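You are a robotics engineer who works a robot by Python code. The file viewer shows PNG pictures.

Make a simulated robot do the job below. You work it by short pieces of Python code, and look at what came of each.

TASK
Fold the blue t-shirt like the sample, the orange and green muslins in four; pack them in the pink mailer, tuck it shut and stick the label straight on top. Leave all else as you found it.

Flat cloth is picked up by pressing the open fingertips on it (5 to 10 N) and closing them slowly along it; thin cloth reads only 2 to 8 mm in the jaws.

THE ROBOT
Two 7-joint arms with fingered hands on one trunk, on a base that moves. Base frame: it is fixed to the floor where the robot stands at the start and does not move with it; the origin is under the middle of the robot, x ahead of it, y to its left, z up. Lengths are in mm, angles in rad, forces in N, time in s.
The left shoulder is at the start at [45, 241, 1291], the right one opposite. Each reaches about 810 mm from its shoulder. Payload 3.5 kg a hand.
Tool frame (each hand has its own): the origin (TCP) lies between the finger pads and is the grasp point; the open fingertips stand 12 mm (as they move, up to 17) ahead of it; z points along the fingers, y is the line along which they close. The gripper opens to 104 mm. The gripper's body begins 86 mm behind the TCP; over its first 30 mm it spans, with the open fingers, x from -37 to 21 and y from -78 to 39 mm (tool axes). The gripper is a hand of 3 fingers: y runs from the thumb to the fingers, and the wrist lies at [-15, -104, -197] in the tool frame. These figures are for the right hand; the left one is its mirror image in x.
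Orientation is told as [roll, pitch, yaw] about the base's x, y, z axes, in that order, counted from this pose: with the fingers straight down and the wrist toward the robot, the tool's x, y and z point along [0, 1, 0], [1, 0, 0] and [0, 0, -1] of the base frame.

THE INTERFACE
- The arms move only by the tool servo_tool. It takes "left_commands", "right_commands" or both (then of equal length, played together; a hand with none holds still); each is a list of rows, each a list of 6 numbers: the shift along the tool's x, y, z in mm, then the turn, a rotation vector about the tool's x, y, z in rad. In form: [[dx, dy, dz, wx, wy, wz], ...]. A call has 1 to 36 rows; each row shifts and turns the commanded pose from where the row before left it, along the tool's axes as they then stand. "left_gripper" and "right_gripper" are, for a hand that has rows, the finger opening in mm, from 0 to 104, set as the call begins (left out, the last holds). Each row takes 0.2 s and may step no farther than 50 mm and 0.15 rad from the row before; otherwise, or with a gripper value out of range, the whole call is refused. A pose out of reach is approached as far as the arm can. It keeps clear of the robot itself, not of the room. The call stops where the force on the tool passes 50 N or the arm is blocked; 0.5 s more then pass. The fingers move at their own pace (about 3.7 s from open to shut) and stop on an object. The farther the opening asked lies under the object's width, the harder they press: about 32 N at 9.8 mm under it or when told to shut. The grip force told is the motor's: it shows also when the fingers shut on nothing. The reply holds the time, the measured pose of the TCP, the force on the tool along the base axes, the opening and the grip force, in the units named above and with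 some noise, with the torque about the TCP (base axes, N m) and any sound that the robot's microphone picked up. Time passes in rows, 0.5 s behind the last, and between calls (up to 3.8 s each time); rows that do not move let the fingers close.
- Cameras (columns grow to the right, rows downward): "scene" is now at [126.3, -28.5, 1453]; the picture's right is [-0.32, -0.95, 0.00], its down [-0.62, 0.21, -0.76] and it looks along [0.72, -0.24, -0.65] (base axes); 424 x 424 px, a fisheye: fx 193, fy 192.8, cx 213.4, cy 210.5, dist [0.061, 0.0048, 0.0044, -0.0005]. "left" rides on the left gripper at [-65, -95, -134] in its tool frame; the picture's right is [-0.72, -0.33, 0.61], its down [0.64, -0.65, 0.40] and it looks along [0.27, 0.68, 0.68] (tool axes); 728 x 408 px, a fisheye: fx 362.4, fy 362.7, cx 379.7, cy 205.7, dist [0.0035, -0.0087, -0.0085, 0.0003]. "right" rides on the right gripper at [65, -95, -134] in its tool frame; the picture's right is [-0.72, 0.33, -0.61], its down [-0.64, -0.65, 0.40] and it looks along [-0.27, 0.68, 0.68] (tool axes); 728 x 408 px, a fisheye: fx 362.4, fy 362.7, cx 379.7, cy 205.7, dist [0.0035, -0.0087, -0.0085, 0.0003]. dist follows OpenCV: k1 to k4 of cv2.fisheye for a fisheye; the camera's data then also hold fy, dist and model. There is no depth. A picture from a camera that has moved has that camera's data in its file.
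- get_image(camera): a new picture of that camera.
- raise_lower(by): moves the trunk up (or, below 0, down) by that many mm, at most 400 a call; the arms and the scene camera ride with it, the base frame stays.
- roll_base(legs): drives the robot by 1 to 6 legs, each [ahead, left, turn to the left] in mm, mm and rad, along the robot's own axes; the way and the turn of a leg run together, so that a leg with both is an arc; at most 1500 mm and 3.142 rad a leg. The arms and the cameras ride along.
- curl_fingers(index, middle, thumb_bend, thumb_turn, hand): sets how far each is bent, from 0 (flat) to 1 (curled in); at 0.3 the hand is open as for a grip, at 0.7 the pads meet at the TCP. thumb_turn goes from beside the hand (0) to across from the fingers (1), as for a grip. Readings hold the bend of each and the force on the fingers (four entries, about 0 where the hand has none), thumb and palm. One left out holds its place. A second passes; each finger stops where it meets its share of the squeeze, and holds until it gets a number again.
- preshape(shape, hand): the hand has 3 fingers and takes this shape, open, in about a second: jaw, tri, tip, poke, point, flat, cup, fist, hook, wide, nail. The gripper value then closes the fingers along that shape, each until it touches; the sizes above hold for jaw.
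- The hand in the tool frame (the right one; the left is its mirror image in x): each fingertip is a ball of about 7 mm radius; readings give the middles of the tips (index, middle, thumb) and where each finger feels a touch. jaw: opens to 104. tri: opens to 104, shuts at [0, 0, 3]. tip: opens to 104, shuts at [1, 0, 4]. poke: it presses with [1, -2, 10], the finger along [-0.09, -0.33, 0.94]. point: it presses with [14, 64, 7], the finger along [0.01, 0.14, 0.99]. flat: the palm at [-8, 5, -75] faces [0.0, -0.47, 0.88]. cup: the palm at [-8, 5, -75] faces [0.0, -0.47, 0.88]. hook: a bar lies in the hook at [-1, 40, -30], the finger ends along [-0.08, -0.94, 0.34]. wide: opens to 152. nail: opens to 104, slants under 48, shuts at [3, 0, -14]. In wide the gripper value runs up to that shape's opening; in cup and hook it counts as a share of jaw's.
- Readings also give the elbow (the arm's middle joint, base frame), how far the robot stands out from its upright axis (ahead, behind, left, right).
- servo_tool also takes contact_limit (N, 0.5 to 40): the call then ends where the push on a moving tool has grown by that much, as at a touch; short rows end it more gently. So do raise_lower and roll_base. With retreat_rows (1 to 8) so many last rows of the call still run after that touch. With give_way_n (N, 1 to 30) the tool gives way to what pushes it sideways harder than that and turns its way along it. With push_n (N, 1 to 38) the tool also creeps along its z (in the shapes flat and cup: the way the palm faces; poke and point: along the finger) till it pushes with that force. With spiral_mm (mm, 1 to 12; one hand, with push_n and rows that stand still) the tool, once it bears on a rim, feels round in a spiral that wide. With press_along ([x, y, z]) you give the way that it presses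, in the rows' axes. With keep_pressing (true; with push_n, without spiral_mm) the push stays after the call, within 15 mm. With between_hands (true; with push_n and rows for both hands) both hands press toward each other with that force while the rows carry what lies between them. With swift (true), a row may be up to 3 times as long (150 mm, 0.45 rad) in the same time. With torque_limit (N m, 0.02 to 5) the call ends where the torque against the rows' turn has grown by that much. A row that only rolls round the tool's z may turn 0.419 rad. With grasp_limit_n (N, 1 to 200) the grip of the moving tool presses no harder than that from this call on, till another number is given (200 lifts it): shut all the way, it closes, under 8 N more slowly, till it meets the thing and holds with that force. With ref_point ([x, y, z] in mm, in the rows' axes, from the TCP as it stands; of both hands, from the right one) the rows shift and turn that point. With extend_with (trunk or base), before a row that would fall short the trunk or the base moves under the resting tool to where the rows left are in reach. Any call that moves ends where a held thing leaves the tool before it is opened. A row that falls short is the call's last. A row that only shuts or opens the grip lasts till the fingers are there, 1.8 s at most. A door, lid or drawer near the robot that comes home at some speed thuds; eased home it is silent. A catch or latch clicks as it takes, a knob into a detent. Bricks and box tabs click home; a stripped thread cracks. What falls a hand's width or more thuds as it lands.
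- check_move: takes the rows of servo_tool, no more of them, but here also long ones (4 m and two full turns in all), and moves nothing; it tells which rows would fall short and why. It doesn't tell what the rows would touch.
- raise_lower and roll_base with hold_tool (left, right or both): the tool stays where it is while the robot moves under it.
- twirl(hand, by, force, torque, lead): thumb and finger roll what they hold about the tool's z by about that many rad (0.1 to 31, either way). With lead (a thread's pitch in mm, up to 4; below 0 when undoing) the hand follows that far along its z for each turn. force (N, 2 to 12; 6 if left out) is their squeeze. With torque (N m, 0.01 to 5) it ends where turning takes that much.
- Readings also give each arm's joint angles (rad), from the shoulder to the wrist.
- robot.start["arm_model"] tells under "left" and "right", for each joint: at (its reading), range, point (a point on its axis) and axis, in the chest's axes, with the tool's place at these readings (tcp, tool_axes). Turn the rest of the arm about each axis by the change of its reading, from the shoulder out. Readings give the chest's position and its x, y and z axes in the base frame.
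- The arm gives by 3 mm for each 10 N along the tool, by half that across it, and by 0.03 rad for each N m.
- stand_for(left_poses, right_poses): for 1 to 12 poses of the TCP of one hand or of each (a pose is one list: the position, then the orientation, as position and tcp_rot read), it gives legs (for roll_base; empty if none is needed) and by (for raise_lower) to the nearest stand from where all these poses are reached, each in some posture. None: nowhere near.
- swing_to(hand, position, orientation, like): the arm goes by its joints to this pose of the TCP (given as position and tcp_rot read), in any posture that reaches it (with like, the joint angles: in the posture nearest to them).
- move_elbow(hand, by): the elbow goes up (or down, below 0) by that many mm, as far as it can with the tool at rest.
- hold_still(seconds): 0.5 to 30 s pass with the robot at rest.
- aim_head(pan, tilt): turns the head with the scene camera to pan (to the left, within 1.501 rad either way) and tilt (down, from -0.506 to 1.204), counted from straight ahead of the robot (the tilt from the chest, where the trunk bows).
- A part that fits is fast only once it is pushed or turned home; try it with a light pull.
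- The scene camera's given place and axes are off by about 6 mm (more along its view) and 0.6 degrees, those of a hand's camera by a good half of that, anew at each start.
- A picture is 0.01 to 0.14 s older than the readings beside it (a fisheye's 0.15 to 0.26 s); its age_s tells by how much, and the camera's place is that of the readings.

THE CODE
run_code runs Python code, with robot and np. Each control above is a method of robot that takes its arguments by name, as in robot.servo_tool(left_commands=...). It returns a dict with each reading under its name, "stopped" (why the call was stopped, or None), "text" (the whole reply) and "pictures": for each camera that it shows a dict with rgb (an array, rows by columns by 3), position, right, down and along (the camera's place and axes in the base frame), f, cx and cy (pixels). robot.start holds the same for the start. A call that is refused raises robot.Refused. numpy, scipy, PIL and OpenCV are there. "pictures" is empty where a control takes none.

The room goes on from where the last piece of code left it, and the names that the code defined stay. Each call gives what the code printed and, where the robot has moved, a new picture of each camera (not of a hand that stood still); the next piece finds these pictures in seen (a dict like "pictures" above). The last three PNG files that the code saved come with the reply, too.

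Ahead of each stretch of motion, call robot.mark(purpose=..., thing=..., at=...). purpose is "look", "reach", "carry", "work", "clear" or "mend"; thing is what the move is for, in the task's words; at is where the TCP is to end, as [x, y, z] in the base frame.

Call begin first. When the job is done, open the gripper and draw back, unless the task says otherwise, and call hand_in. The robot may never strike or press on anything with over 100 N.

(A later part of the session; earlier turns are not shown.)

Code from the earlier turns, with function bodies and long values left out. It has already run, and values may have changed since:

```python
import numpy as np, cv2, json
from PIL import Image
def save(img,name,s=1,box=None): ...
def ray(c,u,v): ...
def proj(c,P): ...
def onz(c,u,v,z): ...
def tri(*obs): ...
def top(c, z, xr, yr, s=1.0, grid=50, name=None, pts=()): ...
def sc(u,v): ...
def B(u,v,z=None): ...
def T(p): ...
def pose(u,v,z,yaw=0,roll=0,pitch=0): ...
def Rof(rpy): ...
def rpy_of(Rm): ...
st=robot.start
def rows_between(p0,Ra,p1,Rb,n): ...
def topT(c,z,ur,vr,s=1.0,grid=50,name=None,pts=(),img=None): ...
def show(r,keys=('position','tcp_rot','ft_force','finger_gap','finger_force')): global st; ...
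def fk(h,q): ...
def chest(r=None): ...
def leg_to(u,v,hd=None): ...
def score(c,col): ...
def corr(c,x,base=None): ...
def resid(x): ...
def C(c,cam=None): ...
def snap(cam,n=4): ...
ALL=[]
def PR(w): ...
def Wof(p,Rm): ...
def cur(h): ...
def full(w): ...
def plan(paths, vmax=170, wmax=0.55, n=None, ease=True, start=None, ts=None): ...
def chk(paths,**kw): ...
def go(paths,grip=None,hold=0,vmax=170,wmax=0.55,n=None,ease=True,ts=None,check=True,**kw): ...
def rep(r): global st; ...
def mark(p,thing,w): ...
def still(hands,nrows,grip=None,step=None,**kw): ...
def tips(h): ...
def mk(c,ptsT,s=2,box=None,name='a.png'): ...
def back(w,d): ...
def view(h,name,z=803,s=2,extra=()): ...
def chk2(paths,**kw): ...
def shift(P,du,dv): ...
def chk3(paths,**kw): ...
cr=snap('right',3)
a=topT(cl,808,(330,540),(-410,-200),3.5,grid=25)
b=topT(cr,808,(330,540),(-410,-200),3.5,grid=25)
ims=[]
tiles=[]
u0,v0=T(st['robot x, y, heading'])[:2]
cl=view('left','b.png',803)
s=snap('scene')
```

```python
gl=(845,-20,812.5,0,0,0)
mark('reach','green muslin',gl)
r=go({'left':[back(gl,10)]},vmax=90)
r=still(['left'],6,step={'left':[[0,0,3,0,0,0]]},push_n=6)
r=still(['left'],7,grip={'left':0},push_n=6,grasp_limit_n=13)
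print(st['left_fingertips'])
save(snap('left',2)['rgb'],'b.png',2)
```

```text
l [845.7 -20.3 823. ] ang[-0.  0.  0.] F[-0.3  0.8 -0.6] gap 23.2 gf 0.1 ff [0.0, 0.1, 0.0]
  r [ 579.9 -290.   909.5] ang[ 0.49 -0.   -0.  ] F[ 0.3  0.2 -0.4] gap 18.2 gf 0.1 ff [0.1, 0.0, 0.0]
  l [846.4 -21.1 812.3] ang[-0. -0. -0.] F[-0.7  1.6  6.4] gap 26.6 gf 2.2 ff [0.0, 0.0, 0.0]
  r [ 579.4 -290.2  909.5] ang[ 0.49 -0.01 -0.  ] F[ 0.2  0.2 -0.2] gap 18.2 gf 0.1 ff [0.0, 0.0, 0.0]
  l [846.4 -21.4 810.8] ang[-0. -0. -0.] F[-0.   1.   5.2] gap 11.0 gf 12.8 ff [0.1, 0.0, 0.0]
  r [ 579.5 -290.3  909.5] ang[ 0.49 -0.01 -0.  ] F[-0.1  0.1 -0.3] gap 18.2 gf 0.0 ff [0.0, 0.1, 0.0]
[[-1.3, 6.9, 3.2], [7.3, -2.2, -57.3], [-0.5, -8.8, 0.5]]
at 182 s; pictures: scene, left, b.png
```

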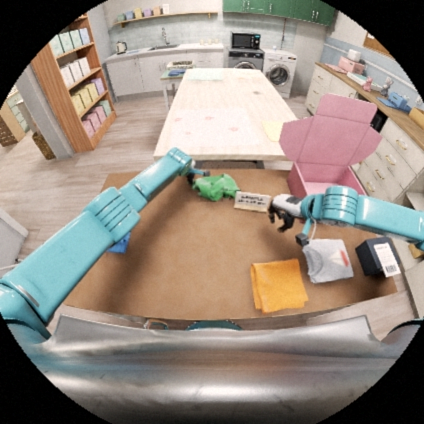

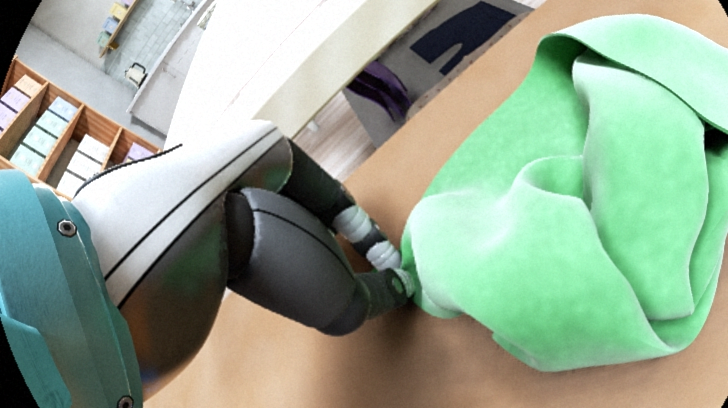

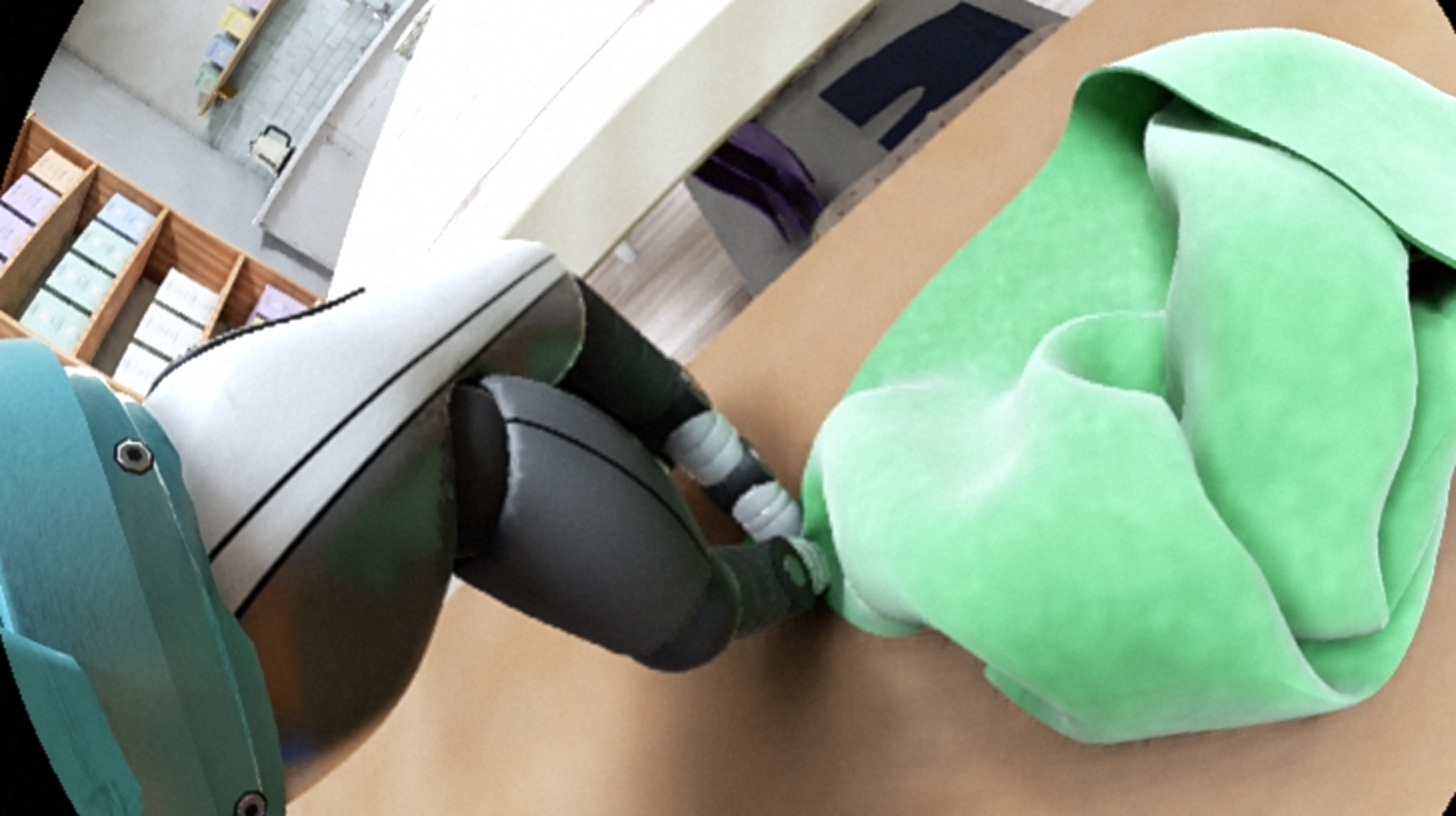

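```python
print(cur('left'),cur('right'))
print(st.keys())
c=snap('scene',4); l=snap('left',3); r=snap('right',3)
save(c['rgb'],'s.png',2.5)
save(l['rgb'],'l.png',1.6)
save(r['rgb'],'r.png',1.6)
```

```text
[846.3814 -21.3929 810.8     -0.003   -0.005   -0.    ] [ 579.5285 -290.3419  909.5       0.489    -0.0058   -0.0003]
dict_keys(['stopped', 'text', 'time_s', 'left_position', 'left_tcp_rot', 'left_ft_force', 'left_torque', 'left_finger_gap', 'left_finger_force', 'left_shape', 'left_bend', 'left_finger forces', 'left_fingertips', 'left_joint angles', 'left_elbow', 'right_position', 'right_tcp_rot', 'right_ft_force', 'right_torque', 'right_finger_gap', 'right_finger_force', 'right_shape', 'right_bend', 'right_finger forces', 'right_fingertips', 'right_joint angles', 'right_elbow', 'trunk travel left (down, up)', 'robot x, y, heading', 'stands out', 'chest position', 'chest axes', 'head pan, tilt', 'pictures', 'arm_model', "left joints allow a turn about the tool's z of", "right joints allow a turn about the tool's z of", 'left_mean force', 'right_mean force', 'right_touch', 'stopped in row 4 (left hand)'])
at 182 s; pictures: s.png, l.png, r.png
```

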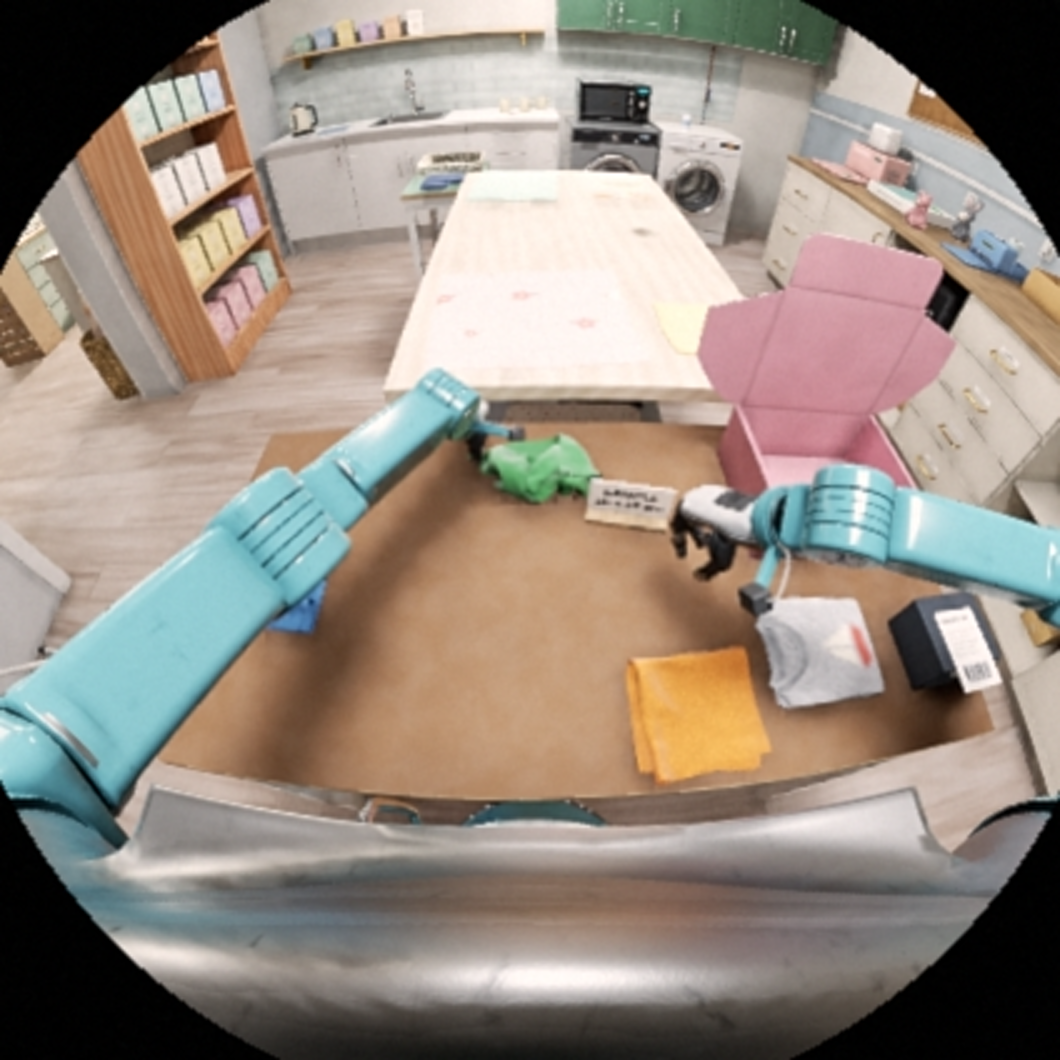

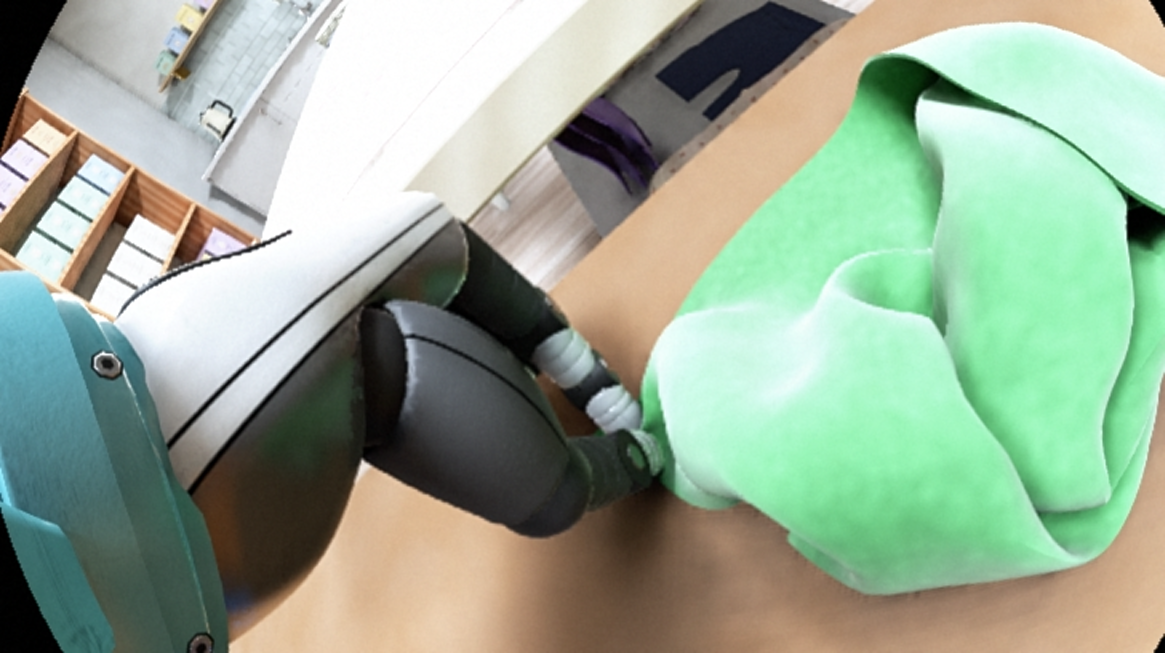

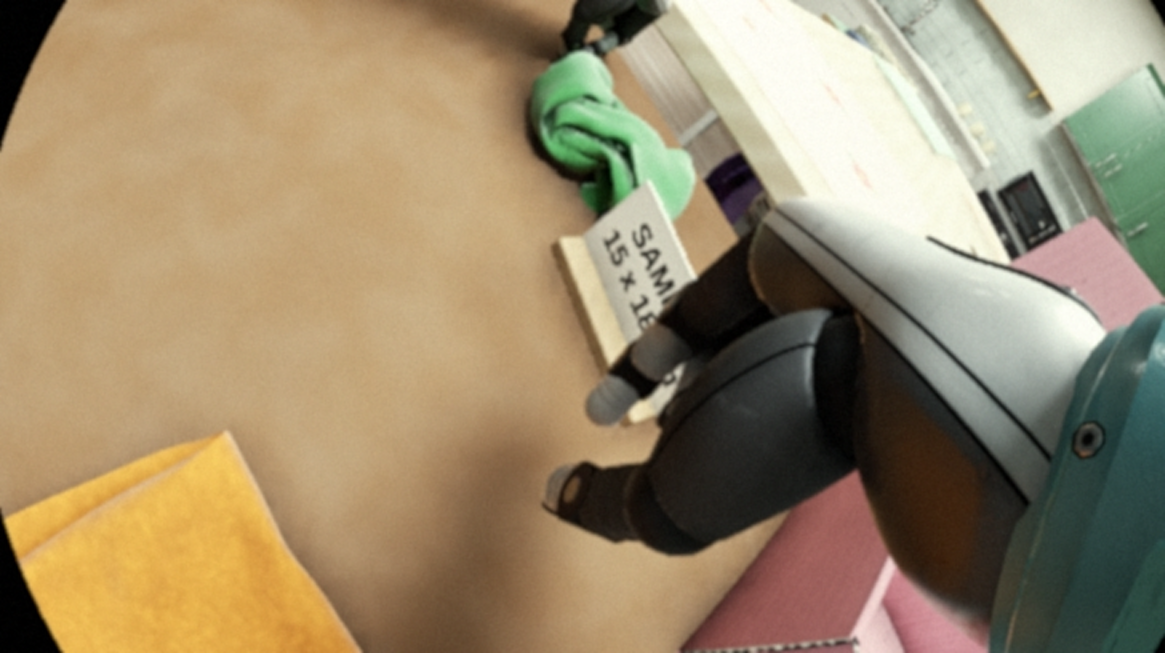

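```python
print(st['left_fingertips'], st['left_finger forces'], st['left_joint angles'], st['left_elbow'])
P={'left':[(842,0,870,0,-0.15,0),(810,40,960,0,-0.45,0),(750,50,1060,0,-0.7,0),(700,30,1140,0,-0.85,0)]}
print(chk3(P))
```

```text
[[-1.3, 6.9, 3.2], [7.3, -2.2, -57.3], [-0.5, -8.8, 0.5]] [0.1, 0.0, 0.1, 0.0, 0.0, 0.1] [1.168, -0.059, -0.93, 0.463, 0.4, -0.798, 0.618] [423.0, 264.0, 1084.0]
ok
at 182 s; pictures: scene
```

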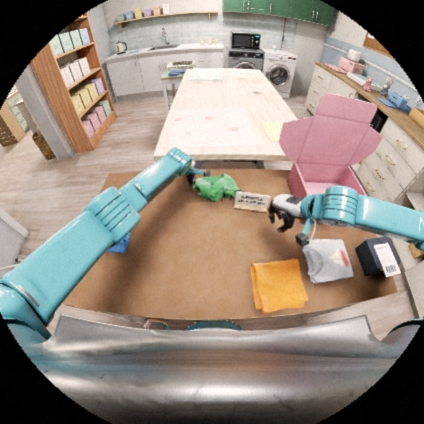

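```python
mark('work','green muslin',(700,30,1140))
go(P,vmax=170)
c=snap('scene',4); l=snap('left',3); r=snap('right',3)
save(c['rgb'],'s.png',5,(140,90,300,260))
save(l['rgb'],'l.png',1.6)
save(r['rgb'],'r.png',1.6)
print(st['left_fingertips'])
```

```text
l [ 699.5   30.7 1137.4] ang[ 0.   -0.85 -0.  ] F[-1.1  1.1 -1.8] gap 7.2 gf 13.2 ff [0.0, 0.0, 0.0]
  r [ 579.9 -290.2  909.3] ang[ 0.49 -0.   -0.  ] F[ 0.1 -0.  -0.3] gap 18.2 gf 0.0 ff [0.1, 0.0, 0.0]
[[-1.3, 7.7, 3.3], [9.1, -2.3, -58.9], [0.2, -6.1, 0.7]]
at 187 s; pictures: scene, left, s.png, l.png, r.png
```

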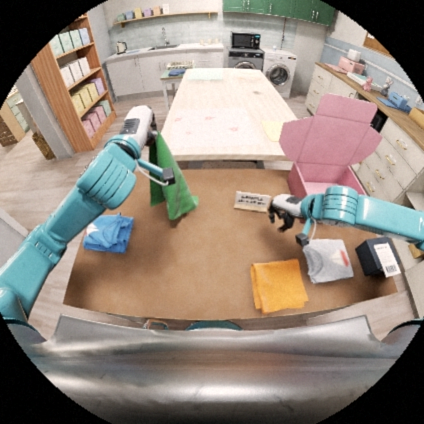

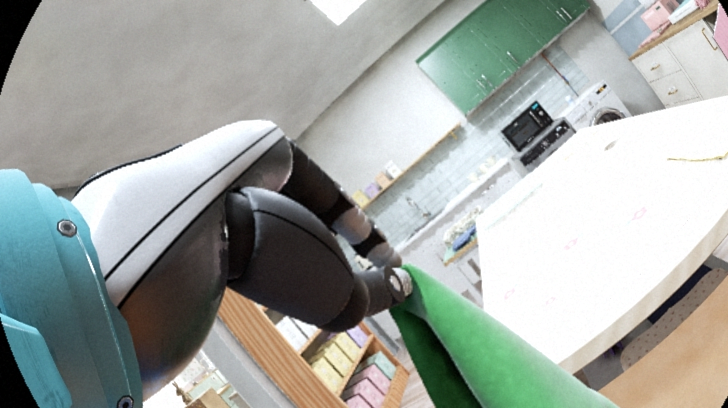

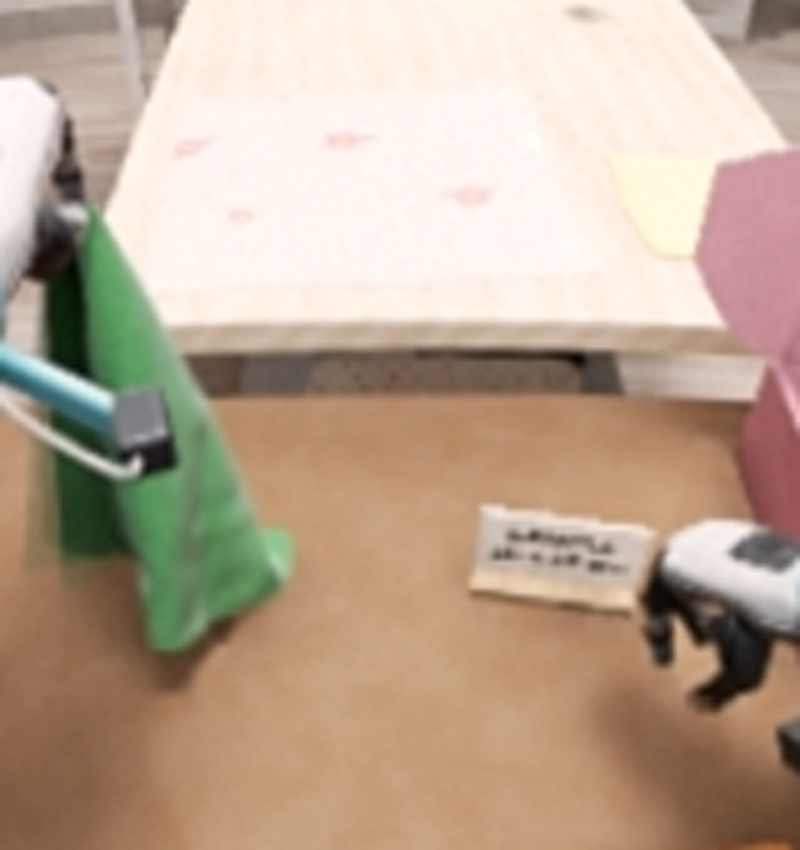

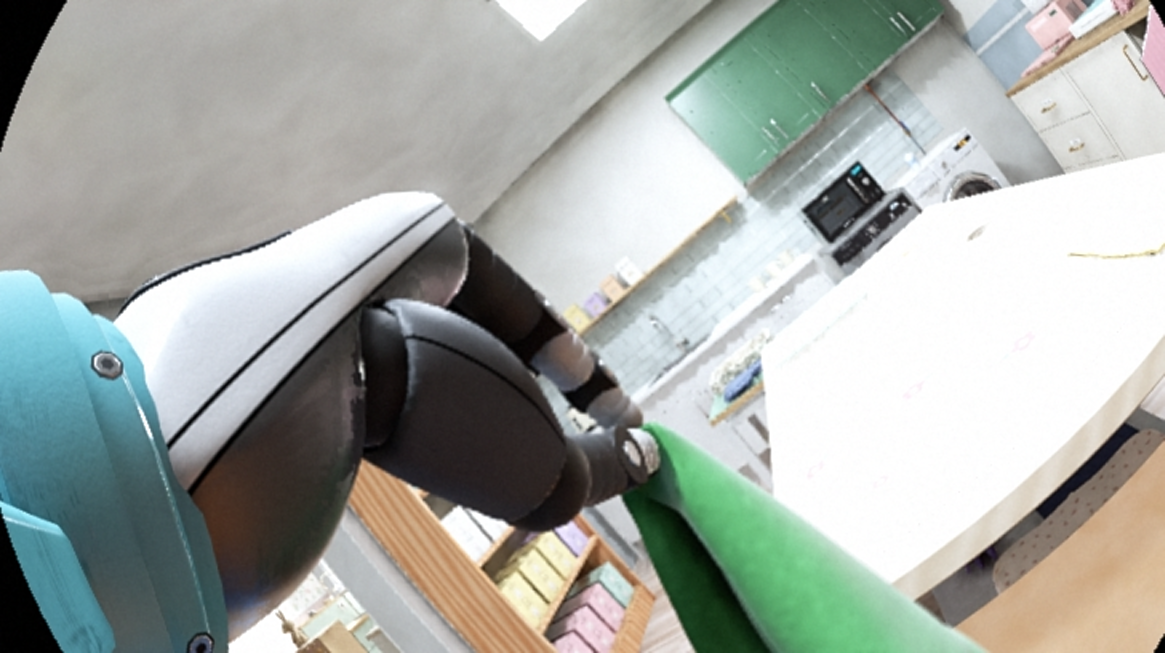

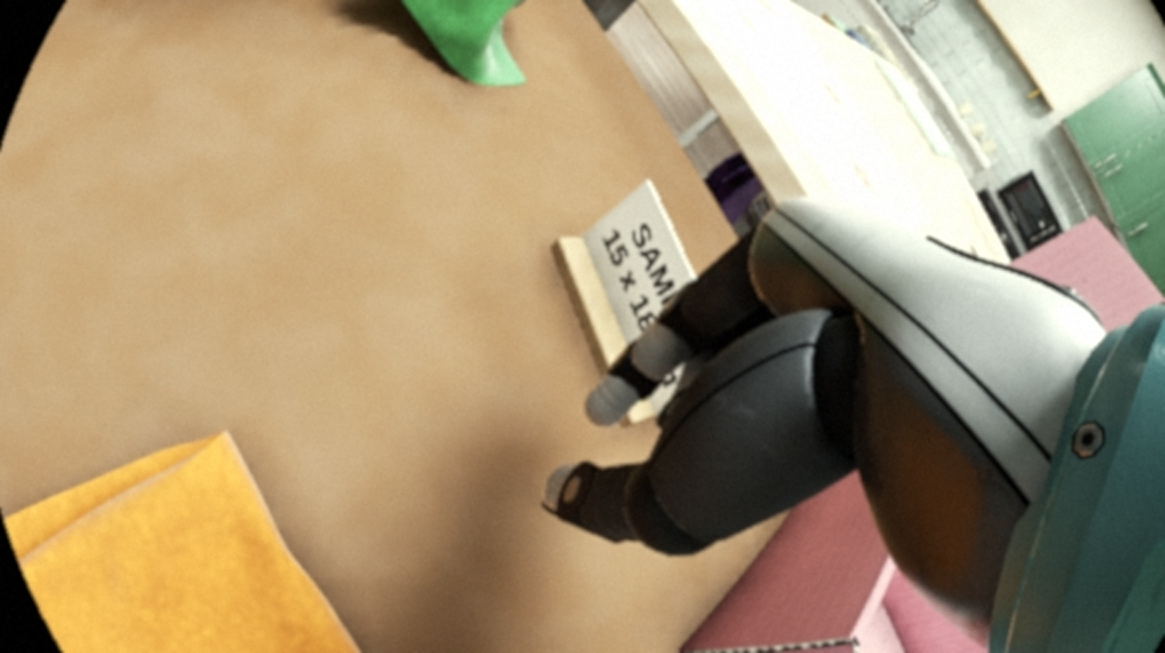

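```python
c=snap('scene',8); r=snap('right',4)
save(c['rgb'],'s.png',8,(130,120,230,240))
save(r['rgb'],'r.png',4,(180,0,400,110))
print(st['time_s'])
```

```text
185.4
at 189 s; pictures: s.png, r.png
```

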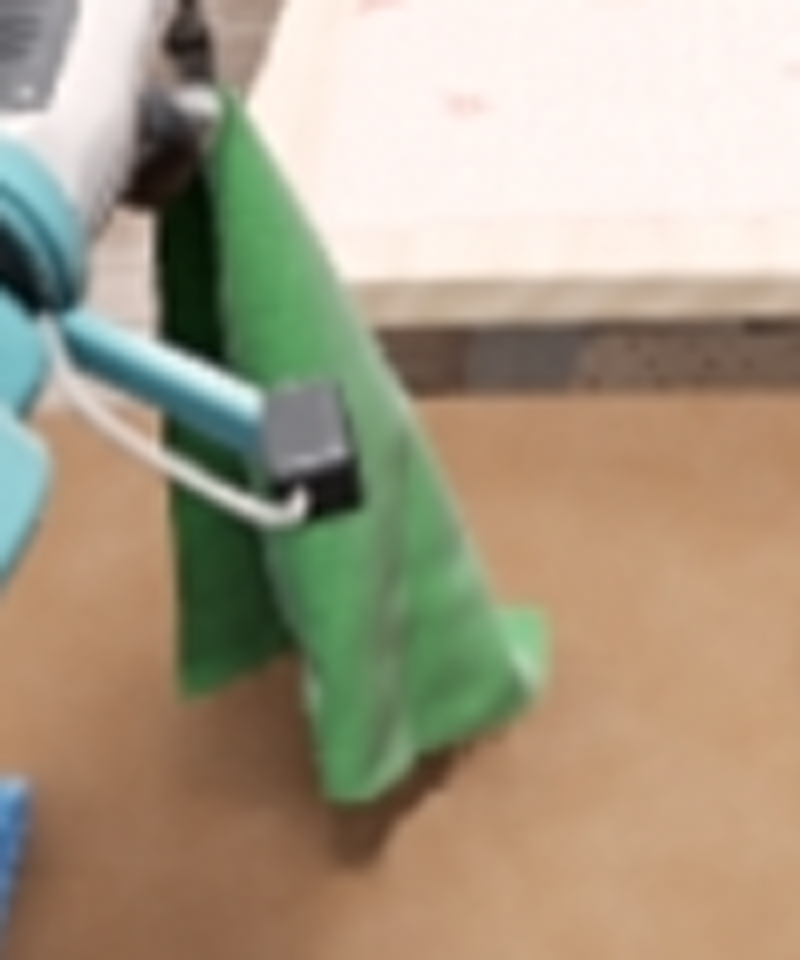

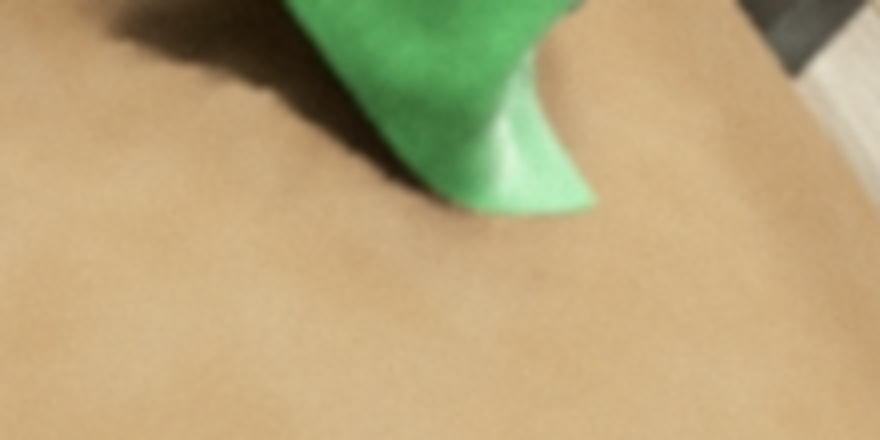

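```python
A=np.array(B(*cur('left')[:3]))
def onsph(c,px,py,A,R):
    d=ray(c,px,py); 
    if isinstance(d,tuple): d=d[1]
    o=np.array(c['position']); d=np.array(d)/np.linalg.norm(d)
    b=(o-A)@d; q=b*b-((o-A)@(o-A)-R*R)
    if q<0: return None
    return T(o+d*(-b+np.sqrt(q)))
for nm,(x,y) in {'D':(185,695),'B':(330,795),'B2':(365,805),'v':(415,760),'m':(520,705)}.items():
    print(nm,[np.round(onsph(c,130+x/8-.5,120+y/8-.5,A,R)) for R in (270,285,300,330)])
print(T(onz(c,130+545/8-.5,120+605/8-.5,802)), T(onz(r,180+598/4-.5,205/4-.5,802)))
print('shadow',T(onz(c,130+360/8-.5,120+865/8-.5,800)))
print(T(c['position']))
import inspect
am=robot.start['arm_model']
for h in ['left','right']:
    print(h,[ (np.round(j['range'],2).tolist()) for j in (am[h]['joints'] if 'joints' in am[h] else [])], am[h].keys() if hasattr(am[h],'keys') else type(am[h]))
print(st['left_joint angles'],st['right_joint angles'],st['trunk travel left (down, up)'])
```

```text
D [array([675.,  89., 875.]), array([686.,  95., 860.]), array([697., 101., 846.]), array([718., 112., 818.])]
B [array([622.,  20., 879.]), array([635.,  25., 860.]), array([647.,  30., 842.]), array([669.,  39., 809.])]
B2 [array([616.,   5., 882.]), array([629.,  10., 862.]), array([641.,  14., 844.]), array([663.,  22., 810.])]
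v [array([640., -11., 878.]), array([653.,  -8., 859.]), array([665.,  -4., 841.]), array([687.,   2., 809.])]
m [array([662., -52., 883.]), array([675., -50., 865.]), array([688., -48., 848.]), array([712., -44., 816.])]
[783.0452 -51.676  802.    ] [782.1029 -48.375  802.    ]
shadow [638.3195  23.5675 800.    ]
[ 297.1128 -108.761  1368.6308]
left [] dict_keys(['at', 'range', 'point', 'axis', 'slides', 'tcp', 'tool_axes'])
right [] dict_keys(['at', 'range', 'point', 'axis', 'slides', 'tcp', 'tool_axes'])
[0.911, 0.576, -0.845, 2.353, -0.208, -1.51, 0.986] [1.222, 1.072, -1.477, 2.269, 0.712, -1.005, 0.871] [-314.0, 440.0]
at 189 s; pictures: none, as the robot has not moved
```

```python
P={'left':[(706,25,1090,0,-0.72,0),(745,8,1050,0,-0.58,0),(788,-10,1012,0,-0.45,0)],
   'right':[(575,-230,905,0.5,0,0),(572,-165,900,0.5,0,0),(570,-100,895,0.5,0,0)]}
print(chk3(P))
mark('reach','green muslin',(570,-100,895))
go(P,vmax=130,grip={'right':23})
c=snap('scene',6); r=snap('right',3); l=snap('left',3)
save(c['rgb'],'s.png',6,(140,110,280,270))
save(l['rgb'],'l.png',1.6)
save(r['rgb'],'r.png',1.8)
```

```text
ok
  l [ 788.3  -10.1 1012.9] ang[ 0.   -0.45  0.  ] F[-0.9  0.7 -0.7] gap 7.2 gf 12.9 ff [0.0, 0.0, 0.0]
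  r [570.4 -99.5 895.8] ang[ 0.5  -0.01  0.  ] F[ 0.2 -0.2 -0.3] gap 21.3 gf 0.0 ff [0.0, 0.0, 0.0]
at 192 s; pictures: scene, right, left, s.png, l.png, r.png
```

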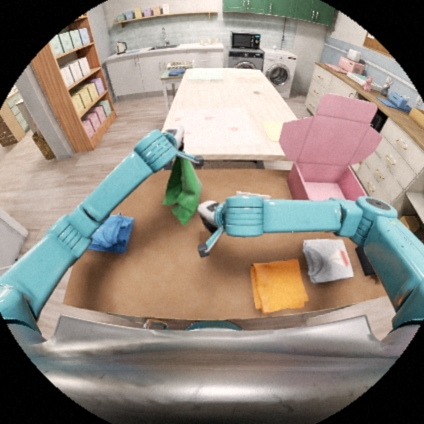

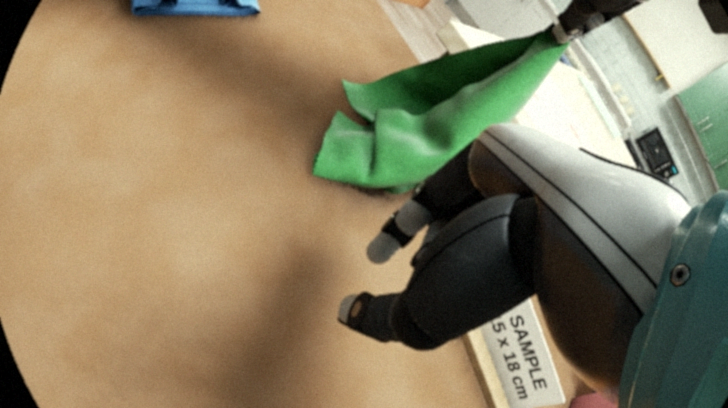

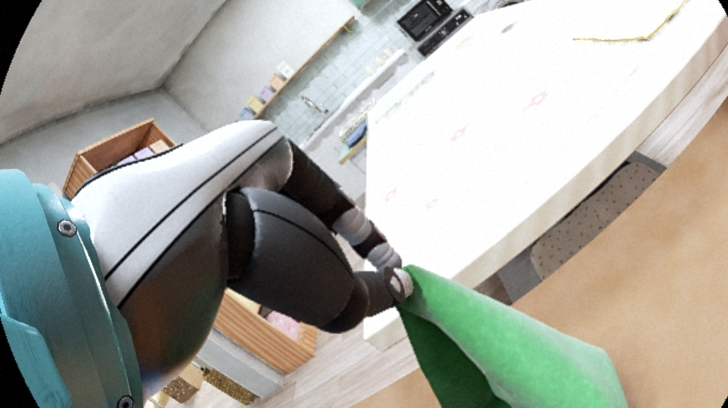

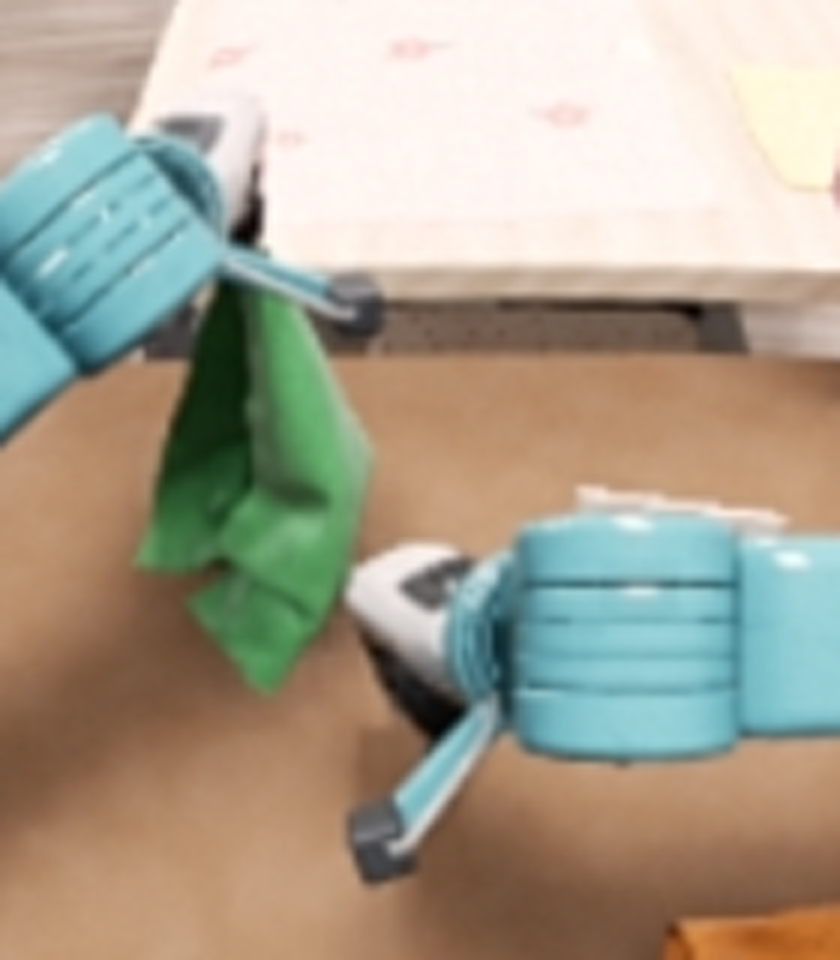

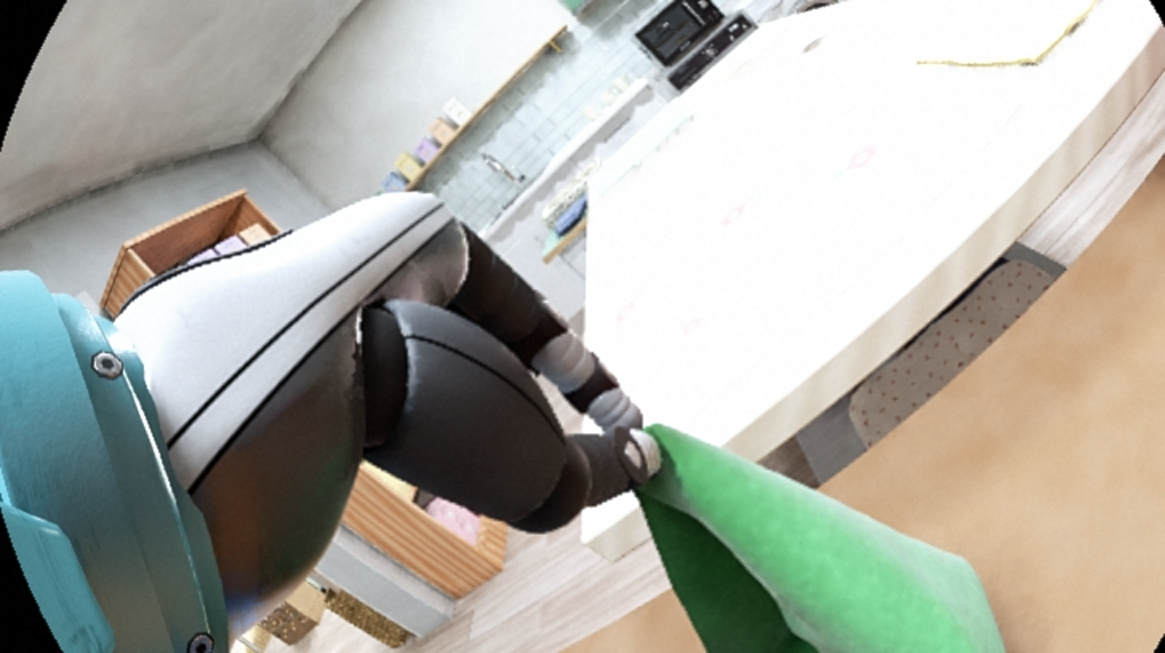

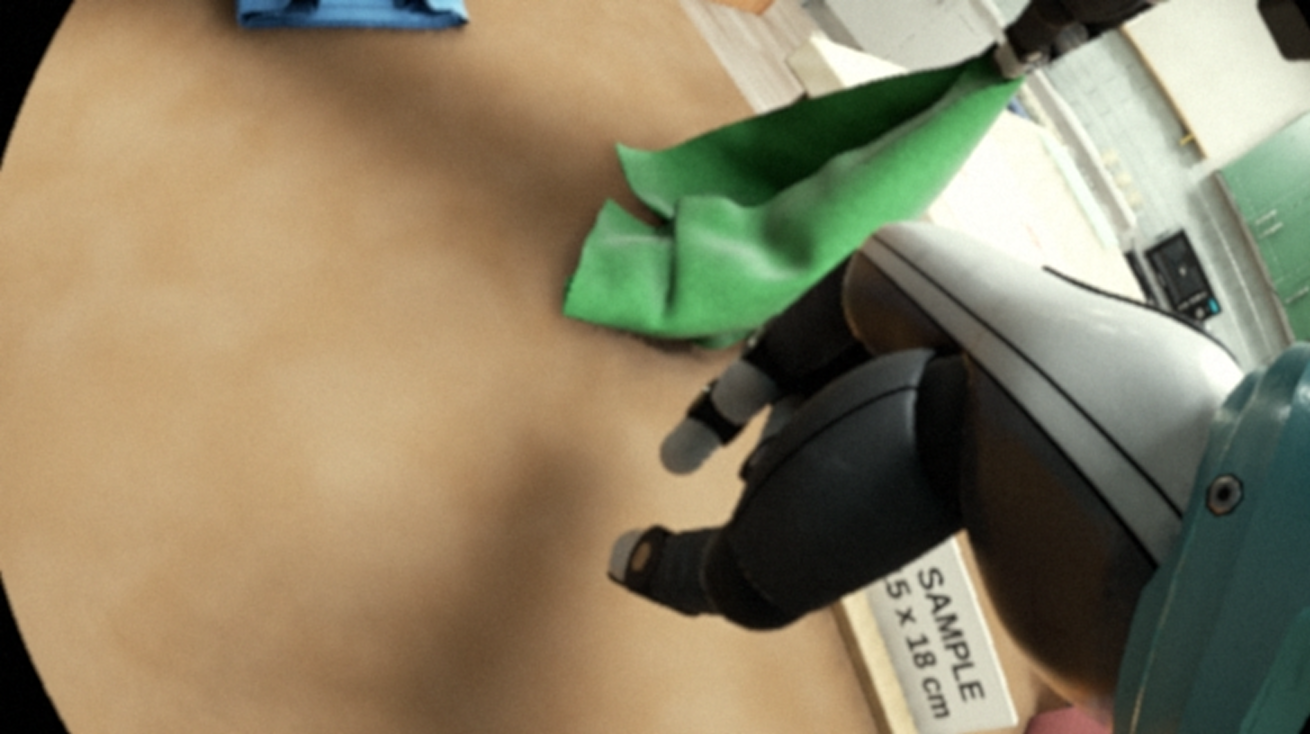

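```python
c=snap('scene',10); r=snap('right',10)
save(r['rgb'],'r.png',7,(295,60,445,205))
save(c['rgb'],'s.png',16,(155,178,210,232))
for nm,(a,b) in {'D':((617,145),(135,567)),'P1':((610,199),(187,603)),'P2':((564,316),(268,695))}.items():
    rp=(a[0]/1.8-.5,a[1]/1.8-.5); sp=(140+b[0]/6-.5,110+b[1]/6-.5)
    p=tri((r,*rp),(c,*sp))
    if isinstance(p,tuple): print(nm,T(p[0]),p[1:])
    else: print(nm,T(p))
topT(r,805,(580,800),(-80,160),4,grid=20,name='t.png')
```

```text
D [735.8326  80.2623 809.6   ] (array([0.3, 0.3]),)
P1 [708.7535  43.9578 807.7   ] (array([0.1, 0.1]),)
P2 [651.9088  -9.5392 794.3   ] (array([1.1, 1.1]),)
at 192 s; pictures: r.png, s.png, t.png
```

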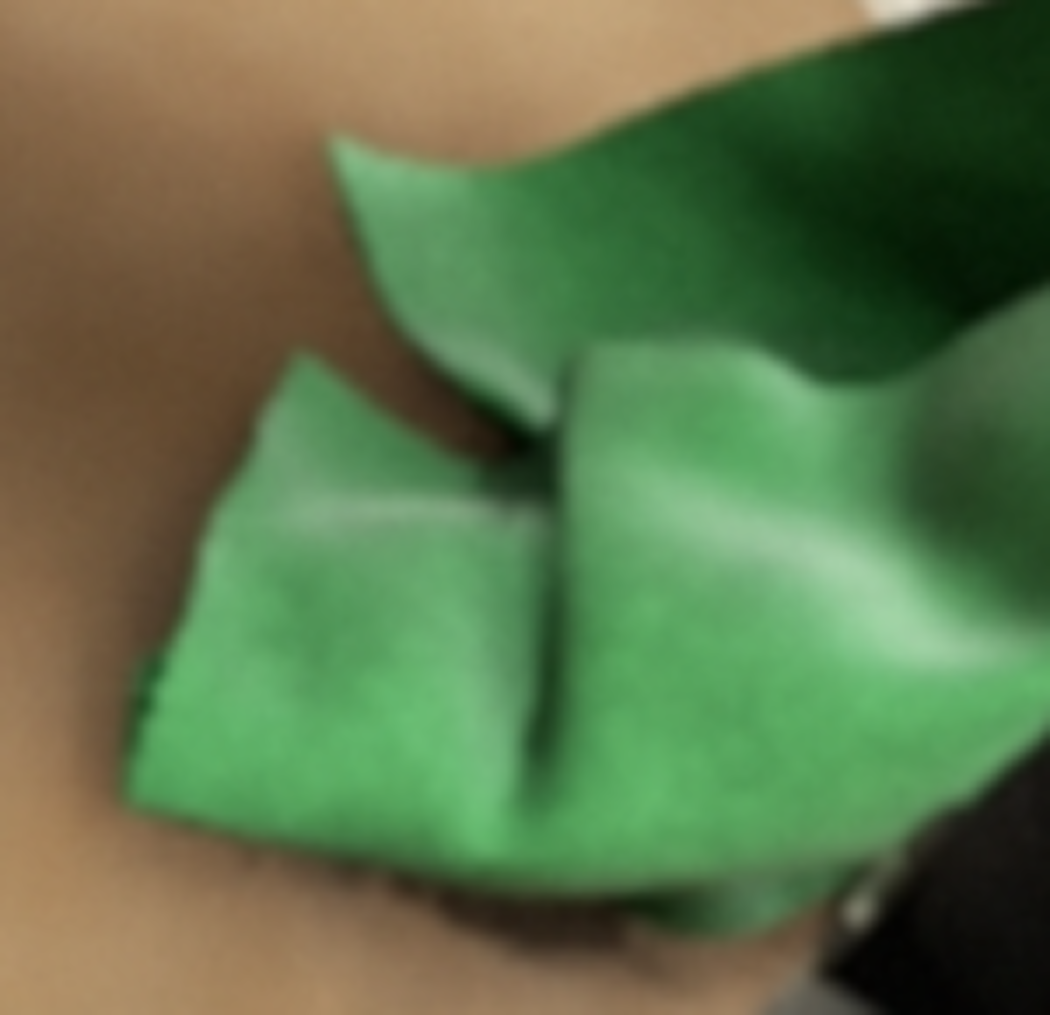

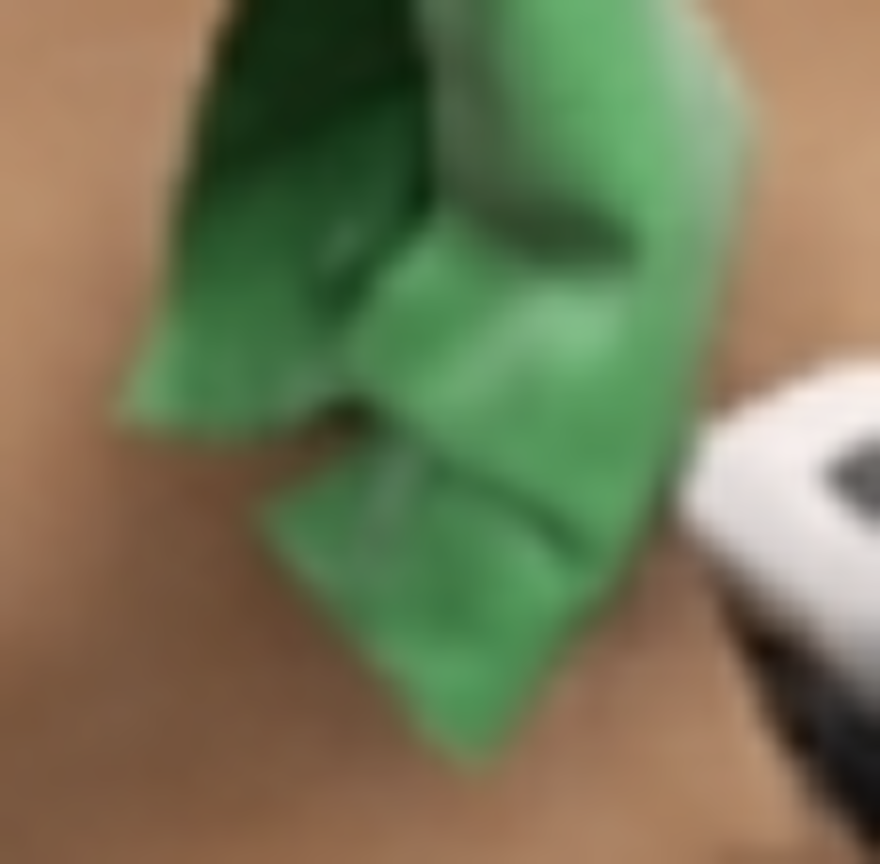

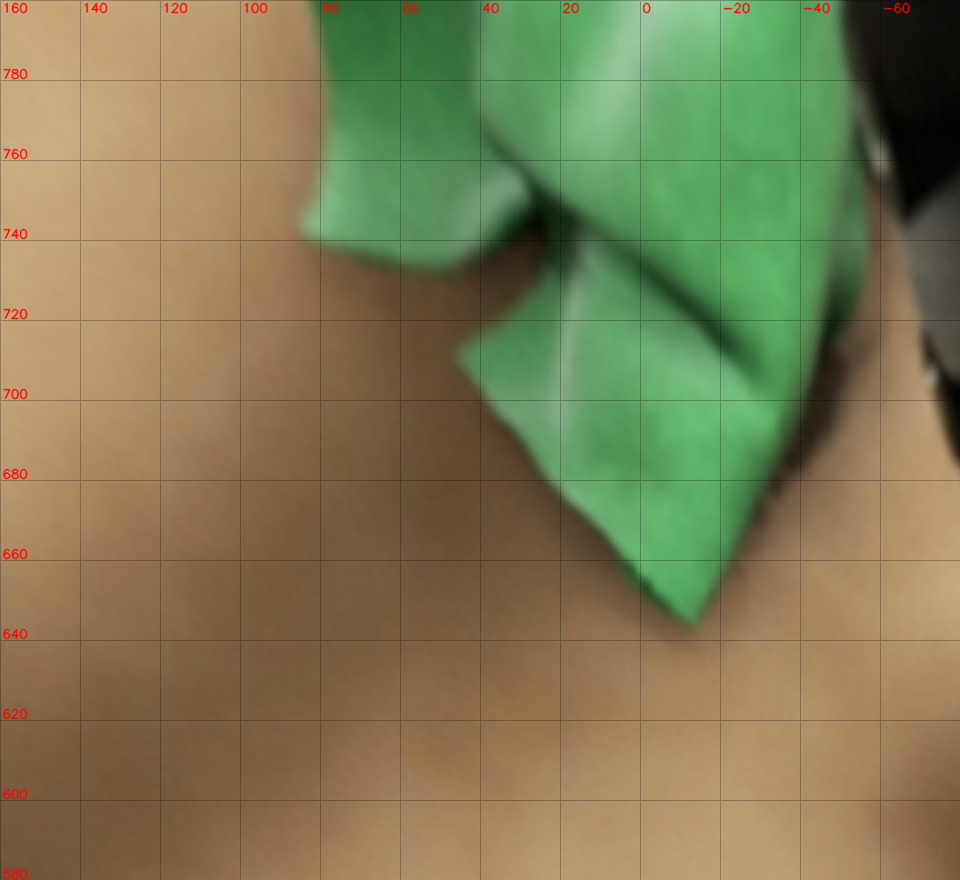

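```python
def lay(cu,cv,phi,s,z,half=132):
    e=np.array([np.cos(phi),np.sin(phi)]); n=np.array([-np.sin(phi),np.cos(phi)])
    c0=np.array([cu,cv])+s*n
    return tuple(c0+half*e)+(z,), tuple(c0-half*e)+(z,)
def plan(cu,cv,phi,yl,yr,tvl=-0.6,tur=0.5,tvr=-0.2):
    L=[(795,15,1015,0,-0.2,0)];R=[(699,19,812,0.65,0,0)]
    L.append((800,50,1060,0,-0.45,0));R.append((620,10,930,1.0,0,0.2))
    for s,z,f in [(130,1120,1),(40,1060,.9),(-85,945,.5),(-10,915,.3),(60,825,0)]:
        a,b=lay(cu,cv,phi,s,z)
        L.append(a+(yl,tvl*f,0)); R.append(b+(yr,tvr*f,tur*f))
    return {'left':L,'right':R}
for cu,phi,yr in [(660,0.2,1.5),(680,0.2,1.5),(680,0.3,1.5),(680,0.1,1.5)]:
    P=plan(cu,-20,phi,0,yr)
    print(cu,phi,yr,chk3(P))
```

```text
Traceback (most recent call last):
  File "code75", line 15, in <module>
    print(cu,phi,yr,chk3(P))
                    ~~~~^^^
  File "code43", line 4, in chk3
    rows,pts=plan(paths,**kw)
             ~~~~^^^^^^^^^^^^
TypeError: plan() missing 4 required positional arguments: 'cv', 'phi', 'yl', and 'yr'
at 192 s; pictures: none, as the robot has not moved
```

```python
import linecache,re
ks=[k for k in linecache.cache if str(k).startswith('code')]
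src={k:''.join(linecache.cache[k][2]) for k in ks}
import ast
myplan=plan
t=ast.parse(src['code12'])
for node in t.body:
    if isinstance(node,ast.FunctionDef):
        s=ast.get_source_segment(src['code12'],node)
        if node.name=='plan': exec(s,globals()); print(s)
print([k for k in ks if re.search(r'(^|[ ;,])plan\s*=',src[k],re.M)])
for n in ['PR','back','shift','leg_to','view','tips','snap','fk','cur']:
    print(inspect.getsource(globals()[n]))
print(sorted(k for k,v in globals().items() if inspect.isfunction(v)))
for cu,phi,yr in [(660,0.2,1.5),(680,0.2,1.5),(680,0.3,1.5),(680,0.1,1.5)]:
    P=myplan(cu,-20,phi,0,yr)
    print(cu,phi,yr,chk3(P))
```

```text
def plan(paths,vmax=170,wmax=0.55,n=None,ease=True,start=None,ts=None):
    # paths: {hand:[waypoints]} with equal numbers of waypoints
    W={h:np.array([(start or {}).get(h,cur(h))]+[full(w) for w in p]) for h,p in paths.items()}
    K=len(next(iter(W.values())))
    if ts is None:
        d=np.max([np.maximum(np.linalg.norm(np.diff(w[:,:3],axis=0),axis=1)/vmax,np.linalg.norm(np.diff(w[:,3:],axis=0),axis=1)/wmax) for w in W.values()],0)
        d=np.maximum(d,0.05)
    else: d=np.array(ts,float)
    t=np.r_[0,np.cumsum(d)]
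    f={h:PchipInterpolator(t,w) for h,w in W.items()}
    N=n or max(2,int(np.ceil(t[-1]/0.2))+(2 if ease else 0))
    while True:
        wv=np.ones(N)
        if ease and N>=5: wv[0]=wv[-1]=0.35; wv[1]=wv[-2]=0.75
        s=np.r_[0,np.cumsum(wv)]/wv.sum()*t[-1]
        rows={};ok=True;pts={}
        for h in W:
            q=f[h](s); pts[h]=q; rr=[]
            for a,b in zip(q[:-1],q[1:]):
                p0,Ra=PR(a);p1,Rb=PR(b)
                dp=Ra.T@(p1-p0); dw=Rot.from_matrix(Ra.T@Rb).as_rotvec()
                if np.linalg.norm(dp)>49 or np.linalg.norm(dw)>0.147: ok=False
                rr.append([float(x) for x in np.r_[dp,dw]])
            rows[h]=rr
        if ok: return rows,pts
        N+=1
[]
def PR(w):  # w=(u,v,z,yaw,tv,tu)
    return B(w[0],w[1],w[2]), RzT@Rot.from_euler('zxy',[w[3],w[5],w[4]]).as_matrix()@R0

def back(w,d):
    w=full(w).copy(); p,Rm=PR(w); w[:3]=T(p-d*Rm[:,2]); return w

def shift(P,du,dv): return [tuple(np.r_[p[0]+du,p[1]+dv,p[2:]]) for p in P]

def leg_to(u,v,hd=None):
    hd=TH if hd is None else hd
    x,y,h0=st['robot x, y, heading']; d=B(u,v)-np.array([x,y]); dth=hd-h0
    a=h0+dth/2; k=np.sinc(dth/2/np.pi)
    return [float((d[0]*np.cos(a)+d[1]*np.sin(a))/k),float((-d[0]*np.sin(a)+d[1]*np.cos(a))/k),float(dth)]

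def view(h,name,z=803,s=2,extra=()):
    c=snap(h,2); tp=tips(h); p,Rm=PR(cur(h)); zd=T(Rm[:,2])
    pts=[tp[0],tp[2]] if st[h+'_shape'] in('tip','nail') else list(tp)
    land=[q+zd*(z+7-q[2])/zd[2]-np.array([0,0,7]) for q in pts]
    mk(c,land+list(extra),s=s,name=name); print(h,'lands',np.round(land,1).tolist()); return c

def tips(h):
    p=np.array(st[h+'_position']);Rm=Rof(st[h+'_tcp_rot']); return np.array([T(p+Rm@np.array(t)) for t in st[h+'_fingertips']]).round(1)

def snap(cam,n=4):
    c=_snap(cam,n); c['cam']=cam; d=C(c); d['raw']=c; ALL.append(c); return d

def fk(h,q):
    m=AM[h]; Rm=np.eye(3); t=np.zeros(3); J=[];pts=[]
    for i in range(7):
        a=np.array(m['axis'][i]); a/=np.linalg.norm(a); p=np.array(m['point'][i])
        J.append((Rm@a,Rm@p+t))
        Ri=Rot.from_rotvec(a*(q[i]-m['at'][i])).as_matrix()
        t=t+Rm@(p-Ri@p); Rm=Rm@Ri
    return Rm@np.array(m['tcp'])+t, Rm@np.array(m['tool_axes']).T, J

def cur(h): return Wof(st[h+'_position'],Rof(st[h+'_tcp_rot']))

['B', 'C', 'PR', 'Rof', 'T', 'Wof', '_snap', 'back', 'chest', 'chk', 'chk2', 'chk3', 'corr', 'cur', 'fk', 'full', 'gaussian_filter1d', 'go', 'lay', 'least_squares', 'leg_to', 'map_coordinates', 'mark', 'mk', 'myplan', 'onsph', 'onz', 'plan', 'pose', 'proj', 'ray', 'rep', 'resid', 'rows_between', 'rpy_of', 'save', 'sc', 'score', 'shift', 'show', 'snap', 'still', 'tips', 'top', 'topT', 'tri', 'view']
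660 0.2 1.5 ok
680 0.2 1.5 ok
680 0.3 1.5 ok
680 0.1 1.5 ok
at 192 s; pictures: scene
```

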